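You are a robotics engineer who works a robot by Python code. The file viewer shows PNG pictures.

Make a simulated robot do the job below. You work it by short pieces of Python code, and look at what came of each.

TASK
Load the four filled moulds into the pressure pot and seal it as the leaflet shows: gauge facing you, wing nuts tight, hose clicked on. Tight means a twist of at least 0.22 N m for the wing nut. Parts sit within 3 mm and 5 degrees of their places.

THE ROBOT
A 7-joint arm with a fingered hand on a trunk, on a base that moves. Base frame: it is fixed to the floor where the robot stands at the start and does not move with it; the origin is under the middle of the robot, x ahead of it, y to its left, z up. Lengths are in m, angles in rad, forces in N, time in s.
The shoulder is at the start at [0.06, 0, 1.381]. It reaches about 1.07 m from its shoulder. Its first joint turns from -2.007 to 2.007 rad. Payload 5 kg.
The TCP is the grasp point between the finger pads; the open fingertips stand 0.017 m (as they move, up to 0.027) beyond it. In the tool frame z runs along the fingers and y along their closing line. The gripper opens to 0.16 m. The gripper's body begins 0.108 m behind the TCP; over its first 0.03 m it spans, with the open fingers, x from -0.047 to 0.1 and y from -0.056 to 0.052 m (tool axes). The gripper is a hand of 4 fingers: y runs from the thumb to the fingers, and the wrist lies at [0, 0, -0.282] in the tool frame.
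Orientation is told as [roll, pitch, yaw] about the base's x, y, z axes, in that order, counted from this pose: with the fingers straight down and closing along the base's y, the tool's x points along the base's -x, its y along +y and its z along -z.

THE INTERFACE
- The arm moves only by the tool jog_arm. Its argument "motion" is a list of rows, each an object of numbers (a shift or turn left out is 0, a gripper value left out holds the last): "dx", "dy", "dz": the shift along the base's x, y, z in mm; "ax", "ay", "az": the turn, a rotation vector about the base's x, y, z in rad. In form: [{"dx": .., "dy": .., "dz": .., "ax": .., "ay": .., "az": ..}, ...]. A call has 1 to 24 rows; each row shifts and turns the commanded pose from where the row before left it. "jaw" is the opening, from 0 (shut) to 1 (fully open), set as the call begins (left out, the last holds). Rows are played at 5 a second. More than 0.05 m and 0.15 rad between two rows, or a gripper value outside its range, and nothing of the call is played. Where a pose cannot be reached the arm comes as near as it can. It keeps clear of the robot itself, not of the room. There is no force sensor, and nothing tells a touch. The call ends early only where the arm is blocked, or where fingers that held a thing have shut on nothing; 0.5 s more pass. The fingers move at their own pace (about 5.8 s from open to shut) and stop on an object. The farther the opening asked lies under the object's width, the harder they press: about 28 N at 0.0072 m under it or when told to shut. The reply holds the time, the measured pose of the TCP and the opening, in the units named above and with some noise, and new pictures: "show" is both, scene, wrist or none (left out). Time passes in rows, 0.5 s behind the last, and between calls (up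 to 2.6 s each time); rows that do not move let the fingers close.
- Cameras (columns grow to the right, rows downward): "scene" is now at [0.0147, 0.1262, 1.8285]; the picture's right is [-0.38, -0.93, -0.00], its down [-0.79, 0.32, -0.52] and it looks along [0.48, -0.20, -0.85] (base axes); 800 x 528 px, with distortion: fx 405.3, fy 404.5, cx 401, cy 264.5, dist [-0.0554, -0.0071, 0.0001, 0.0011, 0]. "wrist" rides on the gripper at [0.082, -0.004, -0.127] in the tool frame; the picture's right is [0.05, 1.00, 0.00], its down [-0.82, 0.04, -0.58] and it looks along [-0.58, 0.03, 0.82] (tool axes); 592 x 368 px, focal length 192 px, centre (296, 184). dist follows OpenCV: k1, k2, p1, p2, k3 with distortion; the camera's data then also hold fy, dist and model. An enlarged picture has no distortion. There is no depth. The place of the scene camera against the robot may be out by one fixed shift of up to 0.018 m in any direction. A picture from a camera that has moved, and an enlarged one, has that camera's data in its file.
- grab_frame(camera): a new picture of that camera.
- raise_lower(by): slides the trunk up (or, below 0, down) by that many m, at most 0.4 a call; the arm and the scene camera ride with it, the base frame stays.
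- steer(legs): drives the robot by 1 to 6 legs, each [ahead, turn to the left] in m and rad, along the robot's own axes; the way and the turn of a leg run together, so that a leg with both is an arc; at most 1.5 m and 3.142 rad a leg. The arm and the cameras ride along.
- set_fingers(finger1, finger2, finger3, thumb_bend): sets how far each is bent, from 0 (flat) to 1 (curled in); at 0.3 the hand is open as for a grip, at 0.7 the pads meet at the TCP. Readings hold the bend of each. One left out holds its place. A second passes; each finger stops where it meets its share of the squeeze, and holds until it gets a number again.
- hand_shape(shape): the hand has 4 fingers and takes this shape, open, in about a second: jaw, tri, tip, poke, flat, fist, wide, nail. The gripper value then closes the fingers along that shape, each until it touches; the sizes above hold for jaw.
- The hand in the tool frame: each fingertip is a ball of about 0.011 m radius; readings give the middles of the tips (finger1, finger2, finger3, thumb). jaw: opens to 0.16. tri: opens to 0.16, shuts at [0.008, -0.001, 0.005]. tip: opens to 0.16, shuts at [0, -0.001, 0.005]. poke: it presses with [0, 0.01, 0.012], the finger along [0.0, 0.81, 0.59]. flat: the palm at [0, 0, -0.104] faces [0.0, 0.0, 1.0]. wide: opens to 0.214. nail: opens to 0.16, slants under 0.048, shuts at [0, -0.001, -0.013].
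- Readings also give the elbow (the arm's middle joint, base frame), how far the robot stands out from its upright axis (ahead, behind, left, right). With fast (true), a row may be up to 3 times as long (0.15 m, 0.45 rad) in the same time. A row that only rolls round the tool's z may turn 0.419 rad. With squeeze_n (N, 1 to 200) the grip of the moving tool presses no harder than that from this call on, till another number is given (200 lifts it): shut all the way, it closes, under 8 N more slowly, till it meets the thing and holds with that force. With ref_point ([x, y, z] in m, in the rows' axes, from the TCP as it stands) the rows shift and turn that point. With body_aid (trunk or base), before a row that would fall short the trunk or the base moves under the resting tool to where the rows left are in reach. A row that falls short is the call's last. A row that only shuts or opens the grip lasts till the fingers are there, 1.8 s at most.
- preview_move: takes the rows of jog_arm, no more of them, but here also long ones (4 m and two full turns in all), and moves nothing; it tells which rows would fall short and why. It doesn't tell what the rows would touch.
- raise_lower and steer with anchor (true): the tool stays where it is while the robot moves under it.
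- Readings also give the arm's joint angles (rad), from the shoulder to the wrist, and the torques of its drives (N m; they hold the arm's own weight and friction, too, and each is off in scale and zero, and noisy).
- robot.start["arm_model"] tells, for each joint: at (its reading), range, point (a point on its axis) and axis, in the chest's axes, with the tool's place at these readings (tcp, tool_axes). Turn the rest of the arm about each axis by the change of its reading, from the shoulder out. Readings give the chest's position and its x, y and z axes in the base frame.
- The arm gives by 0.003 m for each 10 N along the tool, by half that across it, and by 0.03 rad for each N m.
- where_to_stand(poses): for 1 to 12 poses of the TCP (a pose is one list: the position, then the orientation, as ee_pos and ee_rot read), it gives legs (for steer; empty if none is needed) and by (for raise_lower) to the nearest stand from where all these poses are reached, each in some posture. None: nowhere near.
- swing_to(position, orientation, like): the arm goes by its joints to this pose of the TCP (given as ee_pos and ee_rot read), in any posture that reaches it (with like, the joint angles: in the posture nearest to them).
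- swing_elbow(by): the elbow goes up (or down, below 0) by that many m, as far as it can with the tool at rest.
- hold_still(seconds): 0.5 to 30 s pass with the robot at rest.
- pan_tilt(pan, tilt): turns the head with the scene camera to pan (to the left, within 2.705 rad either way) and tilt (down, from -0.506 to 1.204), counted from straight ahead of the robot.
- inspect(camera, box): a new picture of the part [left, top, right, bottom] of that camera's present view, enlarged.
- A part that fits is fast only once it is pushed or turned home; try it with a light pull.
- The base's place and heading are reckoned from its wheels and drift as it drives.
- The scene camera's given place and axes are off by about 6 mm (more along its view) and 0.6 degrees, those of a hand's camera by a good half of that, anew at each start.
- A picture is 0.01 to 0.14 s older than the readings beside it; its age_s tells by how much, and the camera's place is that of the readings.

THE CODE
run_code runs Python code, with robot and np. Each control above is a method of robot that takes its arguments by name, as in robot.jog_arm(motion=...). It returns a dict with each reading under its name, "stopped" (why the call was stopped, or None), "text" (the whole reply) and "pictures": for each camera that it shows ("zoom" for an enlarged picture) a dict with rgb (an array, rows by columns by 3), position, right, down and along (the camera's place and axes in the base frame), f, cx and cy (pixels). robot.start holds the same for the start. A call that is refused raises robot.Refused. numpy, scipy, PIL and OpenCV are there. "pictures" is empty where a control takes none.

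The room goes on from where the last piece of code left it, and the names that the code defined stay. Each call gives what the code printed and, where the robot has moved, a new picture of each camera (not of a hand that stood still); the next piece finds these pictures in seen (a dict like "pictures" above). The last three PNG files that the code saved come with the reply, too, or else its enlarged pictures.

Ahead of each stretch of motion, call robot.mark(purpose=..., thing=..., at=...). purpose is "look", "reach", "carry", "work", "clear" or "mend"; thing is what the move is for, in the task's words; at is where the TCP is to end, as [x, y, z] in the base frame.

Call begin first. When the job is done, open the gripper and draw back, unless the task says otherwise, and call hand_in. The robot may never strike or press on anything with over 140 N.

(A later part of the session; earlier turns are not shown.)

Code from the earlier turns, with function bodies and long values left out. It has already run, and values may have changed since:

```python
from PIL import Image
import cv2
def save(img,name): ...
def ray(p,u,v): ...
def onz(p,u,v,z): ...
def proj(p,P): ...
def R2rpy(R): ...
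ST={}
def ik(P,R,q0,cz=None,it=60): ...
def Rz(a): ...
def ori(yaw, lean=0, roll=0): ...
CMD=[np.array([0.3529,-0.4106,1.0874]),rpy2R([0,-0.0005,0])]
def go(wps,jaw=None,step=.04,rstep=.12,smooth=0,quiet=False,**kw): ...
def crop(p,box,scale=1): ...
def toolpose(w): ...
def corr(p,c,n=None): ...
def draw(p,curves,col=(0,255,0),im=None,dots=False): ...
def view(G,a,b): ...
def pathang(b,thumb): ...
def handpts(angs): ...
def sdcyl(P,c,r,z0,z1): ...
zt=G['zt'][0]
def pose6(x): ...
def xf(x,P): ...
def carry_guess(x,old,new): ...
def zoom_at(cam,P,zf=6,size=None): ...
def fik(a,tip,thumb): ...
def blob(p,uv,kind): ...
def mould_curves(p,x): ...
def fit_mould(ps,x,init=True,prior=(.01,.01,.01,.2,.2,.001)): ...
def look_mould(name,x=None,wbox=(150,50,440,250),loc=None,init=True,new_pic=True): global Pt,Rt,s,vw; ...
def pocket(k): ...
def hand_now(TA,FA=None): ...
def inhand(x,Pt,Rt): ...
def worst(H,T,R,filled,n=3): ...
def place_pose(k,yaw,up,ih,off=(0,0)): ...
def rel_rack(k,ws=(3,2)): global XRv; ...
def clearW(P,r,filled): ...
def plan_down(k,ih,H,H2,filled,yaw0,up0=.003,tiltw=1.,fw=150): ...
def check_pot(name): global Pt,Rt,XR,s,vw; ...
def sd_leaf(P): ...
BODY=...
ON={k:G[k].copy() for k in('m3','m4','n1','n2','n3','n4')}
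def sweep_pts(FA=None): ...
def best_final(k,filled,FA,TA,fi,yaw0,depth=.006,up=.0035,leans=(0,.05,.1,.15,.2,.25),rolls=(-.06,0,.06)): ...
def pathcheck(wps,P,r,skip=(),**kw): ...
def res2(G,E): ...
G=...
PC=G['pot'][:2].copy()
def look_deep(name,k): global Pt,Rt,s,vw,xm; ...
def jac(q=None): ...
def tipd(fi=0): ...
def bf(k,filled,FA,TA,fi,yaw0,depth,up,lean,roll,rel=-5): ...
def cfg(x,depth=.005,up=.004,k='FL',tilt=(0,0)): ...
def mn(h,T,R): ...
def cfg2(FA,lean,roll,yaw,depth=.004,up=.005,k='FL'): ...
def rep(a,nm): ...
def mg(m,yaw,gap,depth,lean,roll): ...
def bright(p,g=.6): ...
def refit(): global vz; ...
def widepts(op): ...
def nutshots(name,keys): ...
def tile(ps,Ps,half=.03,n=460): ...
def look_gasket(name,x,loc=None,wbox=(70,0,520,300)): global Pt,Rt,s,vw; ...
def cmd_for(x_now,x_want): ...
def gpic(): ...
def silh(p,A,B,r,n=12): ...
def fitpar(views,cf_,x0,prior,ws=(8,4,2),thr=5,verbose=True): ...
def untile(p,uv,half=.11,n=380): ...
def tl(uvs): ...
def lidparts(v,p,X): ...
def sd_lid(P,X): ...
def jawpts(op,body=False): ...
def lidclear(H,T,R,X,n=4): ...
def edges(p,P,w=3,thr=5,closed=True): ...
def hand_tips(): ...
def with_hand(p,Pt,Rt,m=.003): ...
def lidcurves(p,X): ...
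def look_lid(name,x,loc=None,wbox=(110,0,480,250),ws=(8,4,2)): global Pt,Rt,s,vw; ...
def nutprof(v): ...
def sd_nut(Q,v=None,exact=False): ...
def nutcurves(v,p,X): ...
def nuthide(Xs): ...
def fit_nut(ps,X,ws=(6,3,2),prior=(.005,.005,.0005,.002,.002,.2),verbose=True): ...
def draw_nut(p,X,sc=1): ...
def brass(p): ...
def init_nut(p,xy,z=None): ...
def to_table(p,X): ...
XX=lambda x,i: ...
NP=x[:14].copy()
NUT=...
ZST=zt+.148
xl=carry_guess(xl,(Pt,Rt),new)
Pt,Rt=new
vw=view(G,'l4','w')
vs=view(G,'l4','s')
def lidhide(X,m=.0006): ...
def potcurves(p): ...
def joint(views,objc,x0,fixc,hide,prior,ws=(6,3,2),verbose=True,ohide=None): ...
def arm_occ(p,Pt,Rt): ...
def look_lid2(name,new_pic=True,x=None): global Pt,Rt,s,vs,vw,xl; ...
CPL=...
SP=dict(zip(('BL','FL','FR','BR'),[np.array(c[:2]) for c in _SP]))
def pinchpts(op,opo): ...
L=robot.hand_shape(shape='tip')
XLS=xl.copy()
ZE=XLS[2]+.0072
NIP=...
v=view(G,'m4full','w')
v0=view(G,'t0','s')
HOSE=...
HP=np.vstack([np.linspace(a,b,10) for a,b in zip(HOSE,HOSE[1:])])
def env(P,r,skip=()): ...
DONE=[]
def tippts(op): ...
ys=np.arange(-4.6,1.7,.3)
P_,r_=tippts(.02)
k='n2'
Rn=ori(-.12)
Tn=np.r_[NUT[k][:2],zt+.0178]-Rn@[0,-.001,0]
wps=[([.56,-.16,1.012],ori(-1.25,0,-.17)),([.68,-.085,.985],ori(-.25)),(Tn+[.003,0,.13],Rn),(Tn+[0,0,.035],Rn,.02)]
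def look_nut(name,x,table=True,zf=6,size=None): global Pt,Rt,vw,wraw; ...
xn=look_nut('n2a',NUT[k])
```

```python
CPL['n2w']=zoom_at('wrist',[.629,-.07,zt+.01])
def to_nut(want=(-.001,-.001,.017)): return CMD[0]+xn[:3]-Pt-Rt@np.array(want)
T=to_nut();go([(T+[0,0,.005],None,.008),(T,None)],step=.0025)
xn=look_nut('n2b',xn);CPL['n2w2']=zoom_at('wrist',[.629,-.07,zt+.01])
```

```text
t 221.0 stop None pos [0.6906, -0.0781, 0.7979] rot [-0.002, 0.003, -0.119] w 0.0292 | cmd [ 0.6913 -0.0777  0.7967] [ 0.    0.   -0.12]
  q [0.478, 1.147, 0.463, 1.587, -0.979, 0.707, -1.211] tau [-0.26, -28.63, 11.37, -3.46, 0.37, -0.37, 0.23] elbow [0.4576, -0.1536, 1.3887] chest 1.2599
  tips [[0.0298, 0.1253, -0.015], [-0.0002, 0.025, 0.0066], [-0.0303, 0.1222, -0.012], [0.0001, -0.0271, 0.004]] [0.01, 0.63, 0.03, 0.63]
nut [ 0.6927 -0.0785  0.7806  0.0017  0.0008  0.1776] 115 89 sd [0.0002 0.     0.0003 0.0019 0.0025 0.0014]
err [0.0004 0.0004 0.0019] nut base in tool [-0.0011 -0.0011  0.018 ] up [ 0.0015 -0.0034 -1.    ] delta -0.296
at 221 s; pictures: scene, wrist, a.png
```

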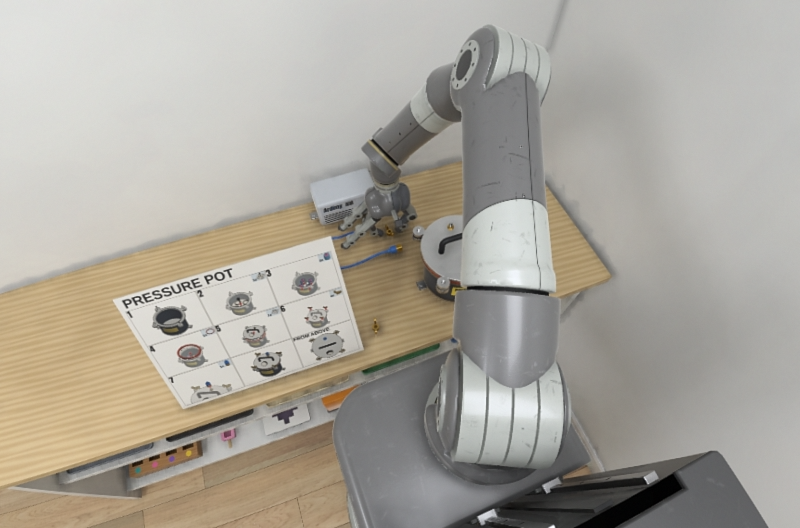

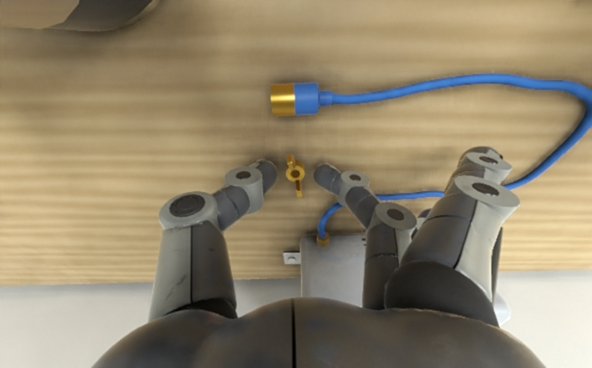

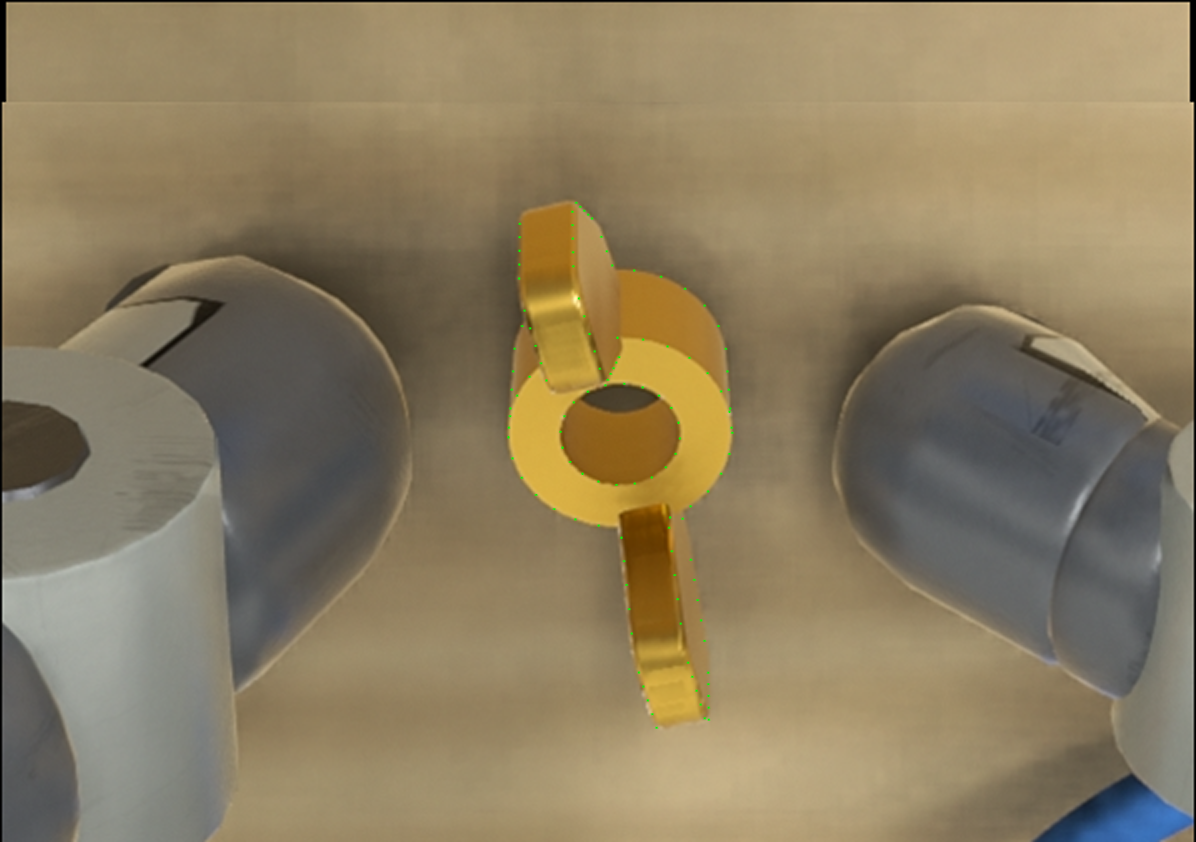

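```python
go([(CMD[0]+[0,0,-.0004],None)]*4,jaw=0,squeeze_n=8)
xn=look_nut('n2c',xn,False)
robot.mark(purpose='carry',thing='wing nut',at=[*SP['BL'],ZST+.018])
go([(CMD[0]+[0,0,.004],None),(CMD[0]+[0,0,.018],None)],step=.007)
xn=look_nut('n2d',None,False)
```

```text
t 223.0 stop None pos [0.6905, -0.0799, 0.8] rot [-0.003, 0.003, -0.119] w 0.0086 | cmd [ 0.6913 -0.0777  0.7963] [ 0.    0.   -0.12]
  q [0.478, 1.145, 0.461, 1.588, -0.979, 0.705, -1.21] tau [-0.92, -26.49, 11.36, -3.72, 0.55, -0.31, 0.27] elbow [0.4574, -0.1528, 1.3877] chest 1.2619
  tips [[0.03, 0.1071, -0.0025], [0.0002, 0.0138, 0.0067], [-0.0301, 0.1116, -0.0035], [-0.0007, -0.0177, 0.0036]] [0.16, 0.68, 0.12, 0.68]
nut [ 0.6926 -0.0795  0.7801  0.01   -0.006   0.2328] 89 63 sd [0.0003 0.     0.0005 0.0036 0.0048 0.0015]
err [-0.0006  0.0004  0.0027] nut base in tool [-0.0021 -0.0019  0.0189] up [ 0.0054 -0.0134 -0.9999] delta -0.352
t 224.1 stop None pos [0.6893, -0.0775, 0.8131] rot [-0.002, 0.003, -0.119] w 0.0011 | cmd [ 0.6913 -0.0777  0.8143] [ 0.    0.   -0.12]
  q [0.497, 1.124, 0.489, 1.604, -0.998, 0.731, -1.21] tau [-0.15, -29.57, 12.67, -4.32, 0.63, -0.14, 0.23] elbow [0.451, -0.1571, 1.3988] chest 1.261
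  tips [[0.0301, 0.1166, -0.0073], [0.0004, 0.0086, 0.0061], [-0.0295, 0.1168, -0.0079], [0.0006, -0.0133, 0.0044]] [0.09, 0.71, 0.07, 0.69]
nut [ 0.692  -0.0807  0.7972 -0.1185 -0.0117  0.2724] 21 14 sd [0.0012 0.0002 0.0022 0.0067 0.014  0.016 ]
err [-0.0009 -0.0002 -0.0013] nut base in tool [-0.002  -0.0025  0.0158] up [ 0.0286  0.1139 -0.9931] delta -0.391
at 224 s; pictures: scene, wrist, a.png
```

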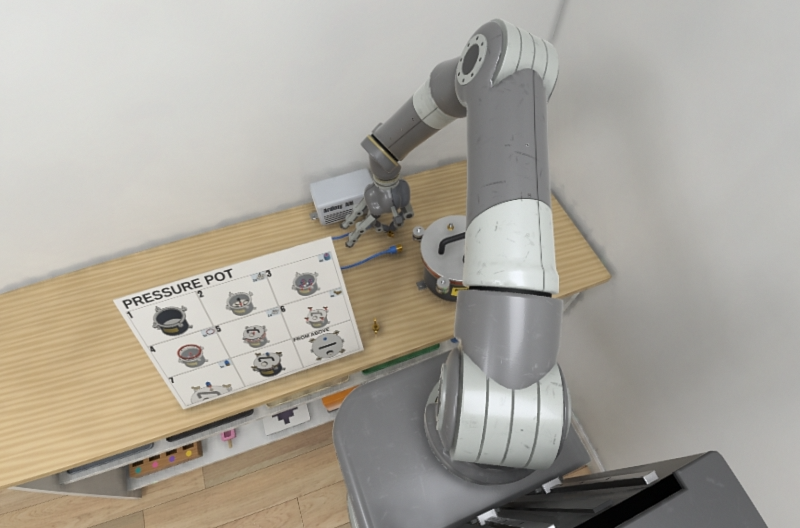

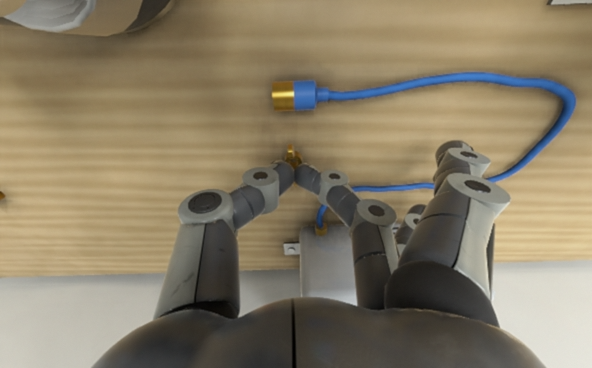

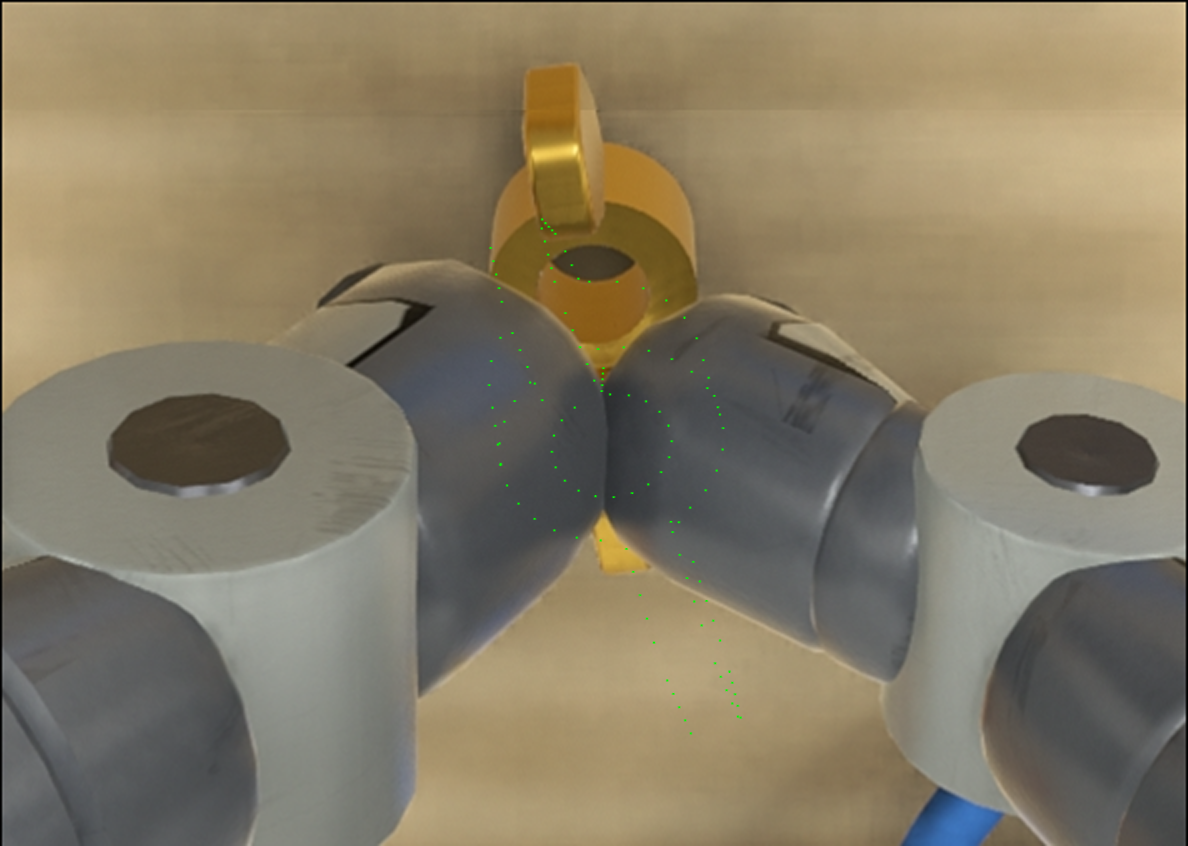

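```python
a=crop(ST['n2c']['wz'],(0,0,2000,2000),2)['rgb'];save(a,'b.png')
xn=look_nut('n2e',[.6926,-.0795,zt,0,0,.2])
print(L['text'])
z=zoom_at('scene',CMD[0]);save(tile([z],[CMD[0]],.05,800),'c.png')
```

```text
nut [ 0.6931 -0.0772  0.7798  0.0004 -0.0001  0.2605] 24 16 sd [0.0006 0.0001 0.0012 0.003  0.003  0.0031]
err [-0.0009 -0.0002 -0.0013] nut base in tool [-0.0027  0.0011  0.0332] up [ 0.003  -0.0025 -1.    ] delta -0.379
clock: 224.1
ee_pos: [0.6893, -0.0775, 0.8131]
ee_rot: [-0.002, 0.003, -0.119]
gripper_width: 0.0011
shape: tip
bend: [0.09, 0.71, 0.07, 0.69]
fingertips: [[0.0301, 0.1166, -0.0073], [0.0004, 0.0086, 0.0061], [-0.0295, 0.1168, -0.0079], [0.0006, -0.0133, 0.0044]]
joint angles: [0.497, 1.124, 0.489, 1.604, -0.998, 0.731, -1.21]
joint torques: [-0.15, -29.57, 12.67, -4.32, 0.63, -0.14, 0.23]
elbow: [0.451, -0.1571, 1.3988]
joints allow a turn about the tool's z of: [5.76, -1.92]
trunk travel left (down, up): [-0.87, 0.12]
robot x, y, heading: [0.0584, -0.0003, 0.004]
stands out: [0.694, 0.302, 0.345, 0.345]
chest position: [0.061, 0.0002, 1.261]
chest axes: [[1.0, -0.0004, -0.0002], [0.0004, 1.0, 0.0], [0.0002, 0.0, 1.0]]
head pan, tilt: [-0.384, 1.025]
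at 224 s; pictures: b.png, a.png, c.png
```

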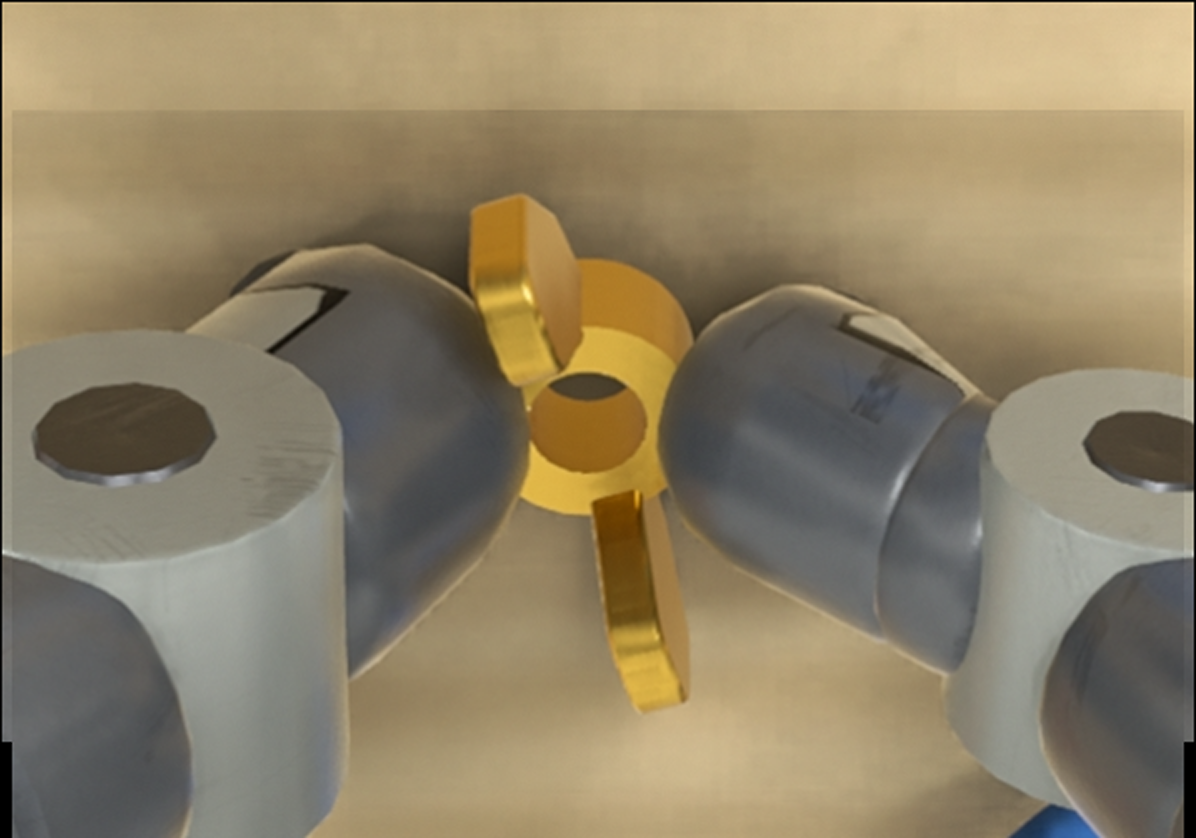

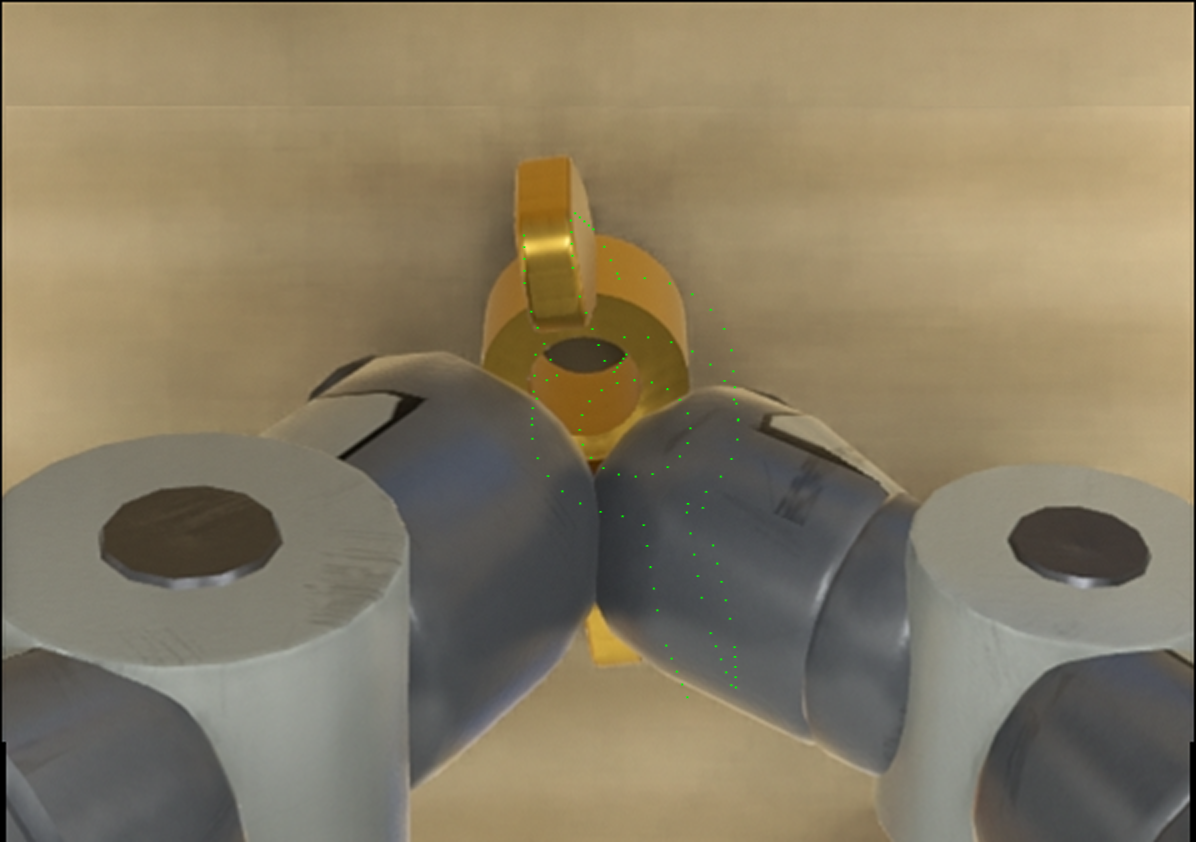

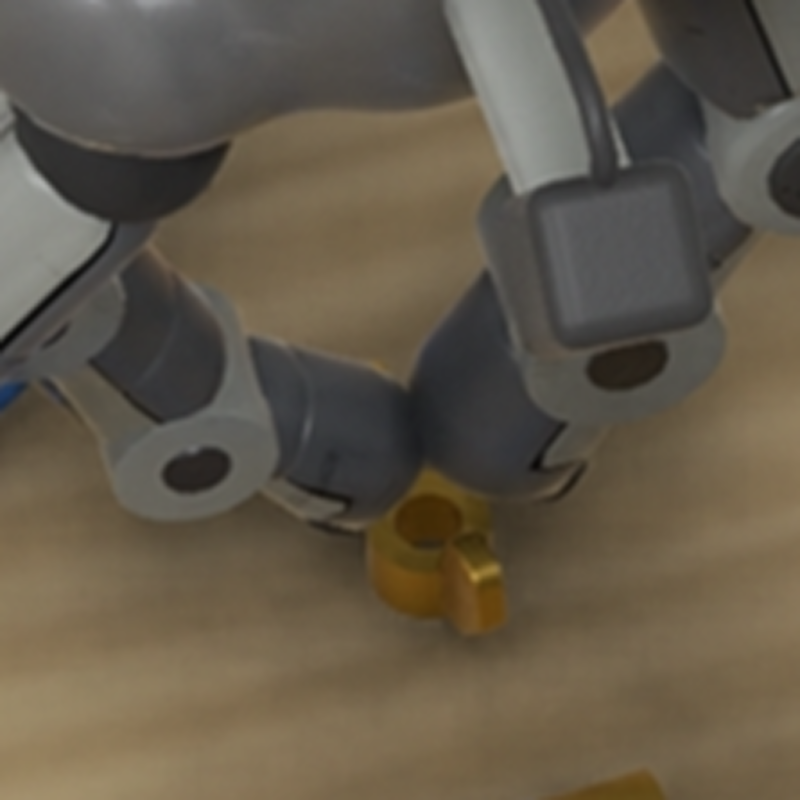

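```python
Rn=ori(-.1,0,.055);robot.mark(purpose='mend',thing='wing nut',at=[.6926,-.0795,zt+.016])
go([(CMD[0],None)]*3+[(CMD[0]+[.001,-.001,-.004],Rn)]*2,jaw=.027/.16,squeeze_n=200)
xn=look_nut('n2f',[.6926,-.0808,zt,0,0,.15])
```

```text
t 226.0 stop None pos [0.6909, -0.0788, 0.8118] rot [0.053, 0.0, -0.103] w 0.0256 | cmd [ 0.6923 -0.0787  0.8103] [ 0.055  0.    -0.1  ]
  q [0.555, 1.147, 0.531, 1.597, -0.974, 0.726, -1.286] tau [-0.5, -29.0, 13.17, -3.93, 0.69, -0.19, 0.18] elbow [0.4434, -0.1764, 1.3893] chest 1.261
  tips [[0.0304, 0.1241, -0.0147], [0.0001, 0.024, 0.0072], [-0.0295, 0.1251, -0.0152], [0.0002, -0.0255, 0.0042]] [0.02, 0.63, 0.01, 0.64]
nut [ 0.6891 -0.0807  0.7804  0.0001  0.0011  0.0781] 120 94 sd [0.0002 0.     0.0003 0.0018 0.0031 0.0016]
err [-0.0012 -0.0007  0.0001] nut base in tool [ 0.0019 -0.0031  0.0299] up [-0.0002  0.0546 -0.9985] delta -0.181
at 226 s; pictures: scene, wrist, a.png
```

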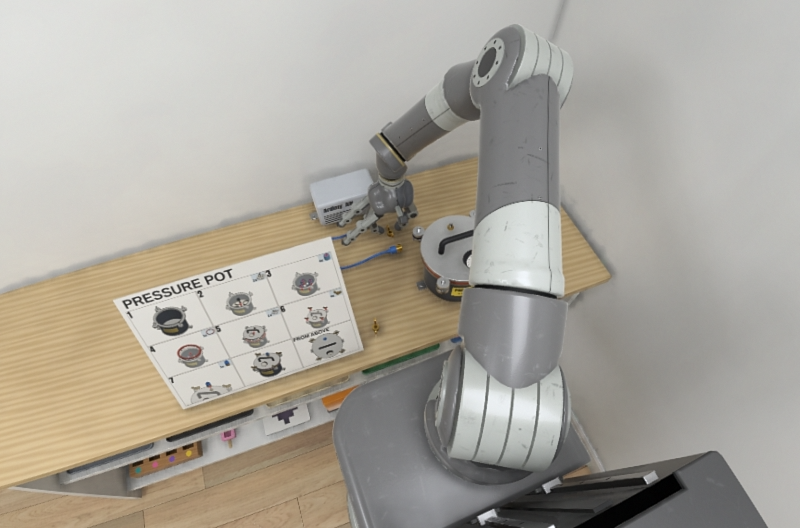

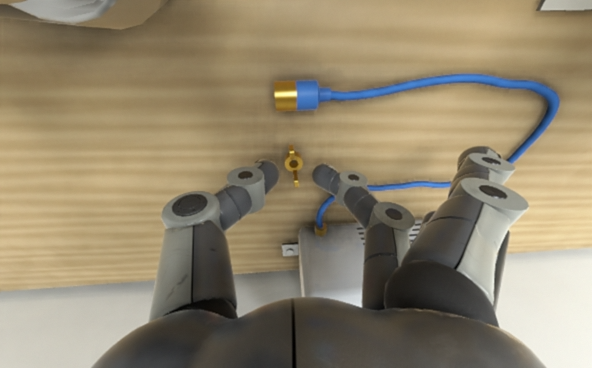

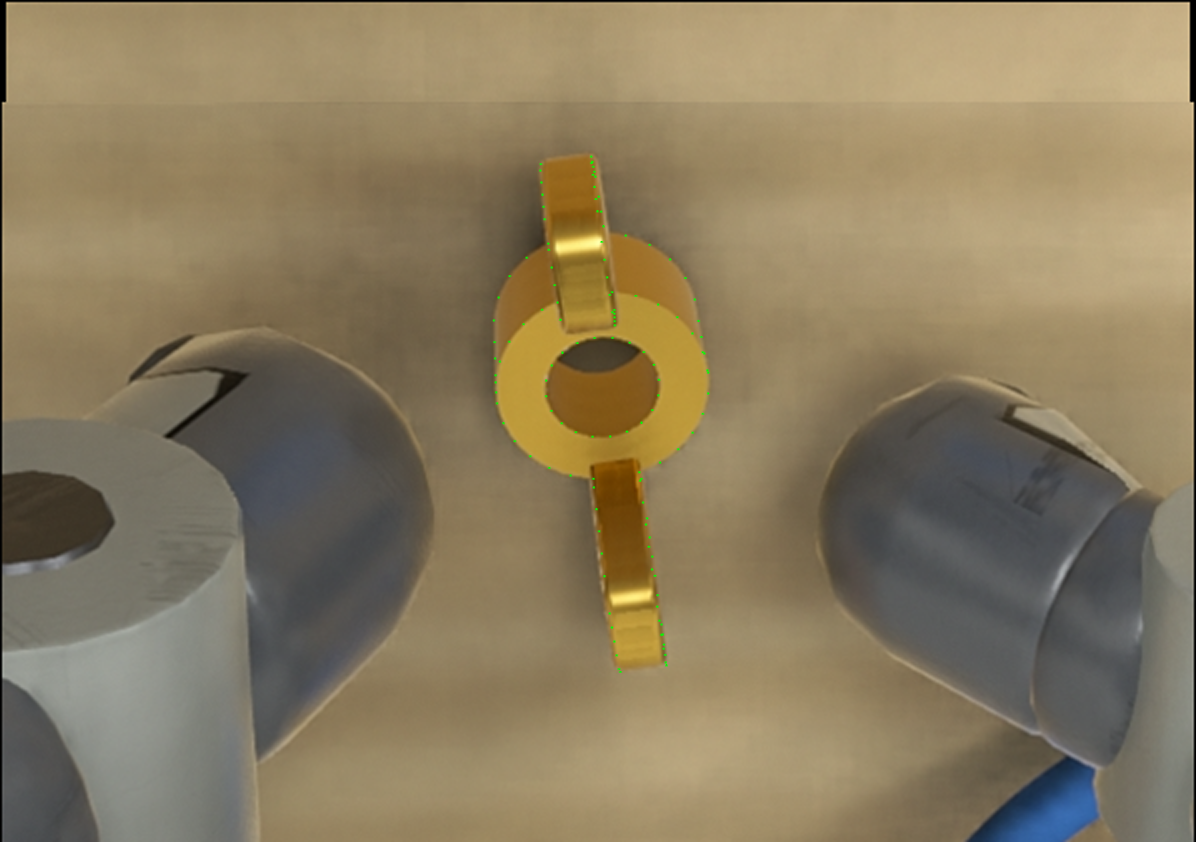

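```python
def sph(p,c,r,a0,a1,n=24):
    v=p['position']-c;d=np.linalg.norm(v);v/=d;e1=p['right']-v*(v@p['right']);e1/=np.linalg.norm(e1);e2=np.cross(e1,v);a=np.radians(np.linspace(a0,a1,n))
    return c+v*r*r/d+r*np.sqrt(1-(r/d)**2)*(np.outer(np.cos(a),e1)+np.outer(np.sin(a),e2))
for nm in('n2f','n2b','n2c'):
    p={k:v for k,v in ST[nm]['wz'].items() if k!='occ'};P0,R0_=ST[nm]['T'];tp=np.array(ST[nm]['L']['fingertips'])
    cfn=lambda x,p:[sph(p,P0+R0_@[x[0],x[1],tp[1,2]],x[2],125,265),sph(p,P0+R0_@[x[3],x[4],tp[3,2]],x[5],-85,30)]
    x=fitpar([p],cfn,[0,tp[1,1],.011,0,tp[3,1],.013],[.003]*6,ws=(12,6,3));print(tp[[1,3]])
p2=crop(p,(0,0,2000,2000),2);save(draw(p2,cfn(x,p2),dots=True),'a.png')
```

```text
fit [-0.001   0.0229  0.0098 -0.0005 -0.0264  0.0121] n 51 inl 40 sd [0.0001 0.0001 0.0001 0.0001 0.0001 0.0001]
[[ 0.0001  0.024   0.0072]
 [ 0.0002 -0.0255  0.0042]]
fit [-0.0004  0.0241  0.01   -0.     -0.0278  0.012 ] n 49 inl 37 sd [0.0001 0.0002 0.0001 0.0001 0.0003 0.0002]
[[-0.0002  0.025   0.0066]
 [ 0.0001 -0.0271  0.004 ]]
fit [-0.0007  0.0131  0.0101 -0.0002 -0.0188  0.0126] n 49 inl 29 sd [0.0001 0.0001 0.0001 0.0001 0.0001 0.0001]
[[ 0.0002  0.0138  0.0067]
 [-0.0007 -0.0177  0.0036]]
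at 226 s; pictures: a.png
```

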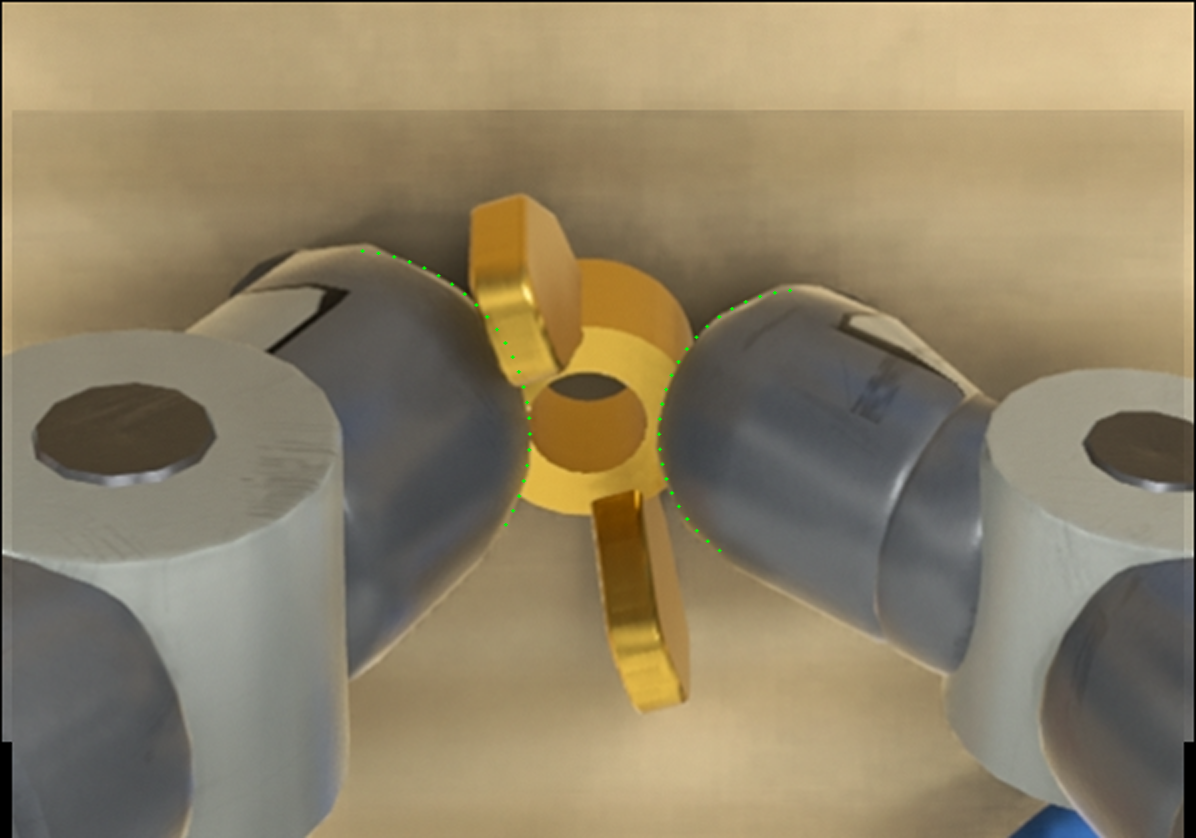

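```python
Rn=ori(-.1,0,.035);T=to_nut((-.0005,-.0014,.0148));tau0=np.array(L['joint torques'])
go([(T+[0,0,.006],Rn,.005),(T,Rn)],step=.002)
def force(t0,P=None):
    J=jac();dt=np.array(L['joint torques'])-t0;w=1/np.array([.5,.7,.5,.5,.12,.12,.05]);Jv=J[:3].T
    return np.linalg.lstsq(Jv*w[:,None],-dt*w,rcond=None)[0].round(1)
xn=look_nut('n2g',xn);print('F',force(tau0))
```

```text
t 227.3 stop None pos [0.6876, -0.0803, 0.7994] rot [0.033, -0.003, -0.106] w 0.0264 | cmd [ 0.6899 -0.0793  0.7952] [ 0.035  0.    -0.1  ]
  q [0.529, 1.157, 0.501, 1.597, -0.99, 0.698, -1.244] tau [-1.42, -23.01, 11.52, -2.73, 0.69, -0.75, 0.22] elbow [0.4479, -0.1703, 1.3874] chest 1.2628
  tips [[0.0304, 0.1241, -0.0147], [0.0001, 0.024, 0.0072], [-0.0295, 0.1251, -0.0152], [0.0002, -0.0255, 0.0042]] [0.02, 0.63, 0.01, 0.63]
nut [ 0.6885 -0.0806  0.7799 -0.0045  0.0017  0.0643] 112 85 sd [0.0002 0.     0.0003 0.0024 0.0028 0.0015]
err [-0.0021 -0.0009  0.0035] nut base in tool [-0.0007 -0.001   0.0187] up [-0.0029  0.0378 -0.9993] delta -0.17
F [-2.3 -1.  12.7]
at 227 s; pictures: scene, wrist, a.png
```

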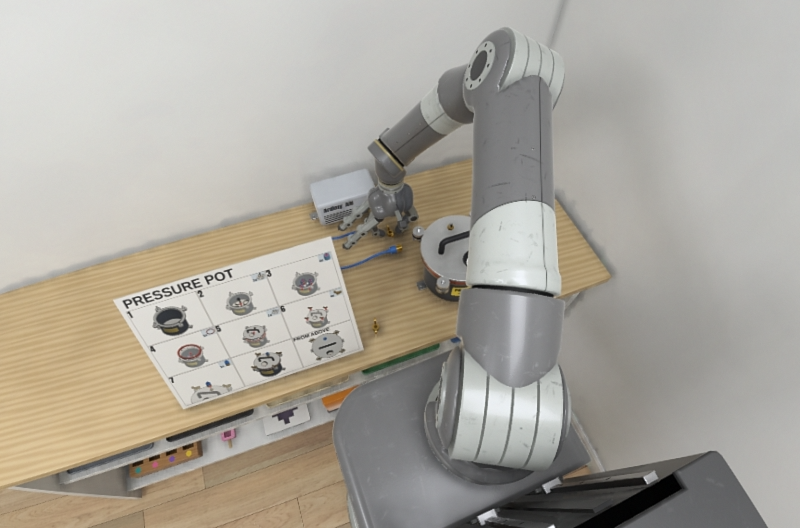

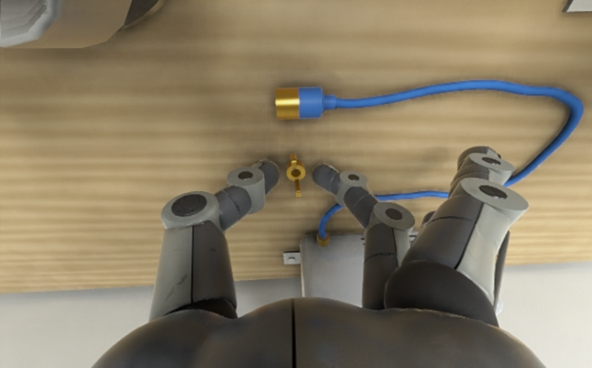

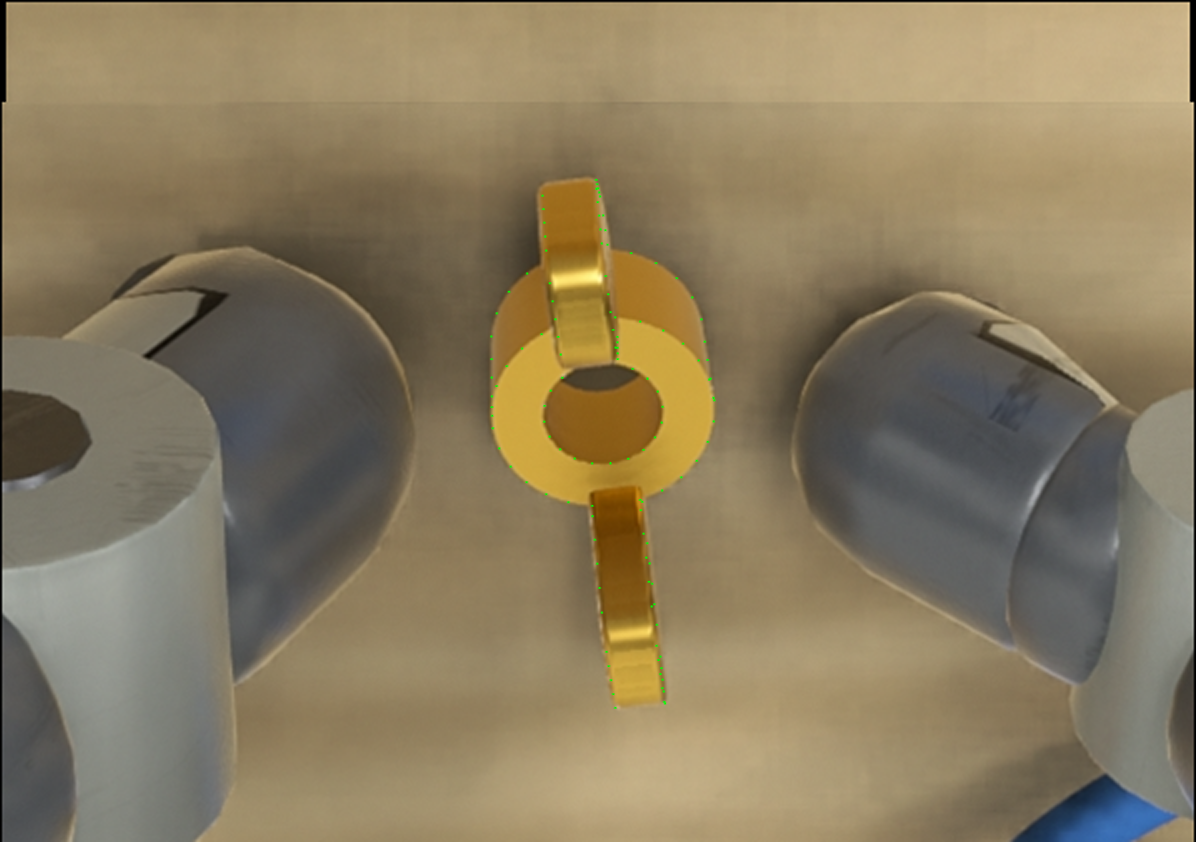

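```python
PINCH=np.array([-.0005,-.0013,.0053]);WR,WH=.0148,.0160
def wing_grasp(X,yaw,side=1,lean=0):
    R=ori(yaw,lean,.10);d=Rz(yaw)@[1,0,0]
    return np.array(X[:3])+d*WR*side+[0,0,WH]-R@PINCH,R
T,Rn=wing_grasp(xn,xn[5]);P_,r_=tippts(.026);print(T,env(P_@Rn.T+T,r_,('n2','table'))[:4]);err=np.array([-.0012,-.0005,.0003]);T=T-err
robot.mark(purpose='mend',thing='wing nut',at=T.tolist())
go([(CMD[0]+[0,0,.008],None),(T+[0,0,.002],Rn),(T,Rn)],jaw=.02/.16,step=.005)
xn=look_nut('n2h',xn)
def wingpt(): return min((Rt.T@(xf(xn,[sg*WR,0,WH])-Pt)-PINCH for sg in(1,-1)),key=np.linalg.norm)
print('wing point - pinch',wingpt())
```

```text
[ 0.7027 -0.0789  0.8013] [(6, 'earBL'), (14, 'studBL'), (26, 'hose'), (29, 'pot')]
t 228.9 stop None pos [0.7039, -0.0776, 0.8022] rot [0.097, 0.002, 0.06] w 0.0207 | cmd [ 0.7039 -0.0784  0.801 ] [0.1    0.     0.0643]
  q [0.59, 1.211, 0.583, 1.518, -0.977, 0.785, -1.527] tau [-0.48, -29.5, 13.34, -3.92, 0.64, -0.21, 0.24] elbow [0.4413, -0.1903, 1.3664] chest 1.262
  tips [[0.0297, 0.1228, -0.0128], [0.0, 0.0209, 0.0062], [-0.0295, 0.1251, -0.0152], [-0.0004, -0.0234, 0.0041]] [0.02, 0.65, 0.01, 0.65]
nut [ 0.688  -0.0803  0.7787 -0.0047  0.0022  0.0607] 33 20 sd [0.0005 0.0001 0.0011 0.0029 0.0031 0.0024]
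err [-0.0005 -0.0003  0.0013] nut base in tool [ 0.0155 -0.0029  0.0234] up [-0.0015  0.1019 -0.9948] delta 0.0
wing point - pinch [0.0012 0.     0.0022]
at 229 s; pictures: scene, wrist, a.png
```

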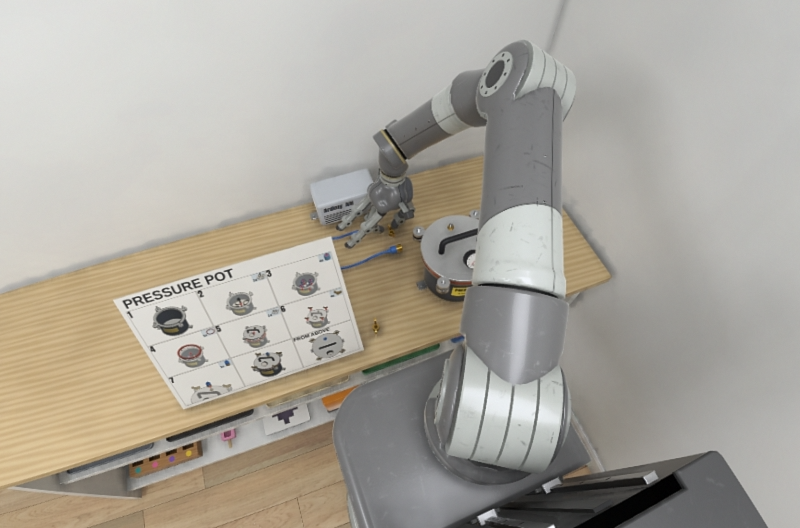

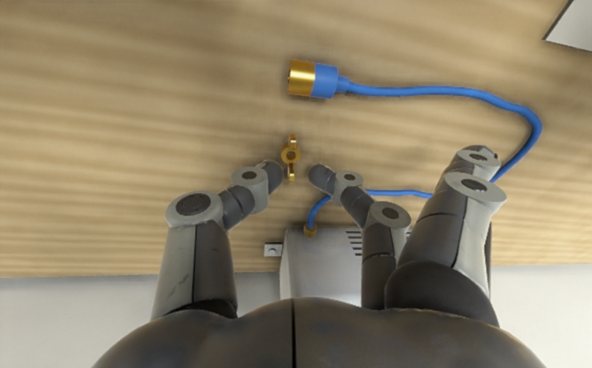

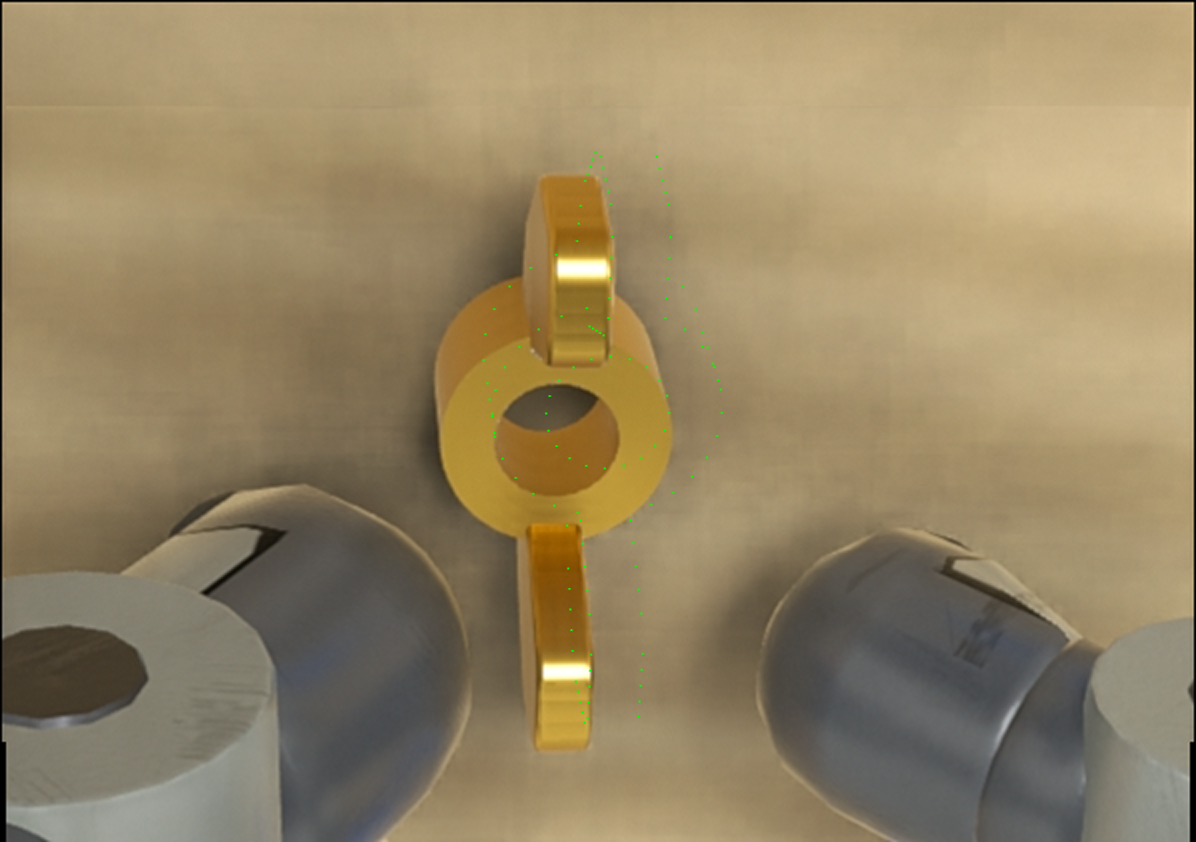

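```python
def coarse(p,X,curvef,hide,dyaws=(0,),rng_=50,flat=True):
    im=cv2.GaussianBlur(p['rgb'].astype(np.float32),(0,0),1.5);gx=cv2.Sobel(im,-1,1,0)/8;gy=cv2.Sobel(im,-1,0,1)/8;h,w=im.shape[:2];best=(-1,);S=np.mgrid[-rng_:rng_+1:2,-rng_:rng_+1:2].reshape(2,-1).T
    for dy in dyaws:
        x=np.array(X,float);x[5]+=dy;U=[];N=[]
        for c in curvef(p,x):
            P=xf(x,c);u=proj(p,P);t=np.gradient(u,axis=0);t/=np.linalg.norm(t,axis=1)[:,None]+1e-9;ok=~hide(x)(p,P);U.append(u[ok]);N.append(np.c_[t[:,1],-t[:,0]][ok])
        U=np.vstack(U);N=np.vstack(N);Q=(U[None]+S[:,None]).astype(int);ix=np.clip(Q[...,0],4,w-5);iy=np.clip(Q[...,1],4,h-5)
        sc=np.minimum(np.linalg.norm(gx[iy,ix]*N[None,:,0,None]+gy[iy,ix]*N[None,:,1,None],axis=2),8).mean(1);j=sc.argmax()
        if sc[j]>best[0]: best=(sc[j],x,S[j])
    _,x,sh=best;c=xf(x,[0,0,.01]);o,d=ray(p,*(proj(p,c)[0]+sh));c2=o+d*(c[2]-o[2])/d[2] if flat else o+d*((c-o)@d);x[:3]+=c2-c;return x
def look_nut(name,x,table=True,zf=6,size=None,dyaws=(-.15,-.07,0,.07,.15)):
    global vw,Pt,Rt
    ref=robot.grab_frame(camera='wrist')['pictures']['wrist'];new=toolpose(ref)
    if x is None: x=carry_guess(xn,(Pt,Rt),new)
    Pt,Rt=new;vw=with_hand(zoom_at('wrist',xf(x,[0,0,.01]),zf,size or (98,70)),Pt,Rt,.0005);ST[name]={'wz':vw,'L':{k:v for k,v in L.items() if k!='pictures'},'T':new}
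    x=np.array(x,float)
    if table: x[2:5]=zt,0,0
    x=coarse(vw,x,lambda p,x:nutcurves(NP,p,x),lambda x:nuthide([x]),dyaws)
    x=fit_nut([vw],x,ws=(8,5,3,2),prior=(.005,.005,.002,.003,.003,.2) if table else (.005,.005,.003,.2,.2,.3));R_=Rt.T@pose6(x)[1]
    print('err',Pt-CMD[0],'nut base in tool',Rt.T@(x[:3]-Pt),'up',R_[:,2],'delta',round((R2rpy(Rt)[2]-x[5]+np.pi/2)%np.pi-np.pi/2,3))
    save(draw_nut(crop(vw,(0,0,2000,2000),1.5),x)['rgb'],'a.png');return x
xn=look_nut('n2h',xn);print(wingpt())
```

```text
nut [ 0.6893 -0.0839  0.7807  0.0016  0.0004  0.0636] 120 75 sd [0.0001 0.     0.0003 0.0022 0.0028 0.0016]
err [-0.0005 -0.0003  0.0013] nut base in tool [ 0.0144 -0.0063  0.0211] up [ 0.0007  0.0958 -0.9954] delta -0.003
[ 0.0001 -0.0035 -0.0001]
at 229 s; pictures: a.png
```

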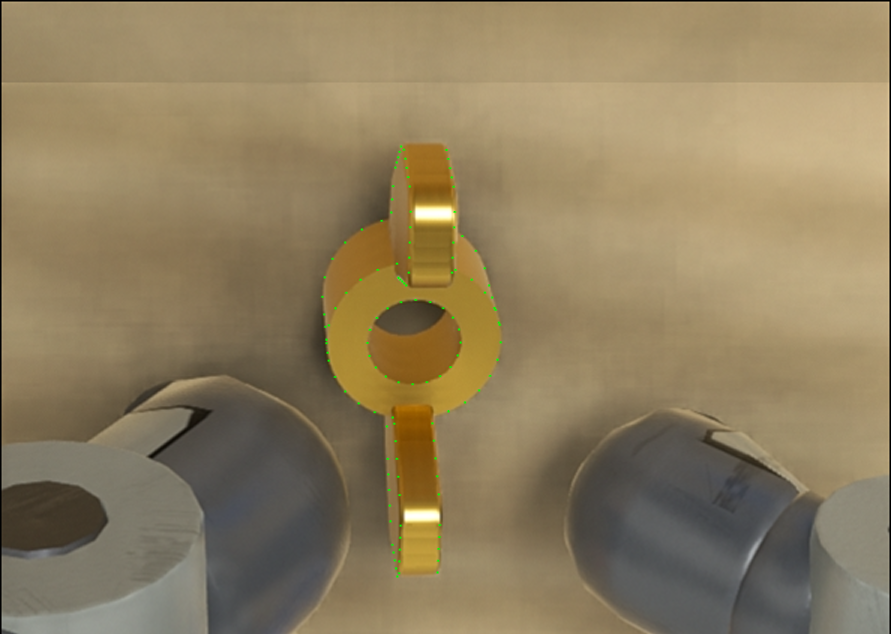

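```python
T=CMD[0]+Rt@wingpt()*[1,1,0]
go([(T,None)]*7,jaw=0,squeeze_n=7)
xn=look_nut('n2i',xn,False);print(wingpt());save(Image.open('a.png'),'b.png')
```

```text
t 230.7 stop None pos [0.7032, -0.0837, 0.8021] rot [0.098, 0.002, 0.06] w 0.0004 | cmd [ 0.704  -0.0819  0.801 ] [0.1    0.     0.0643]
  q [0.597, 1.213, 0.583, 1.517, -0.977, 0.787, -1.532] tau [-0.41, -29.05, 13.94, -4.48, 0.7, -0.15, 0.27] elbow [0.4424, -0.1925, 1.3657] chest 1.262
  tips [[0.0297, 0.1051, -0.0004], [-0.0001, 0.0091, 0.0061], [-0.0307, 0.109, -0.0034], [0.0, -0.0142, 0.0048]] [0.16, 0.71, 0.16, 0.69]
nut [ 0.6902 -0.0855  0.7813 -0.0096 -0.0144  0.0491] 80 62 sd [0.0002 0.0001 0.0004 0.0043 0.0051 0.0032]
err [-0.0004 -0.0014  0.0018] nut base in tool [ 0.0135 -0.0035  0.0213] up [ 0.0151  0.1096 -0.9939] delta 0.011
[-0.0005 -0.0006 -0.0002]
at 231 s; pictures: scene, wrist, a.png, b.png
```

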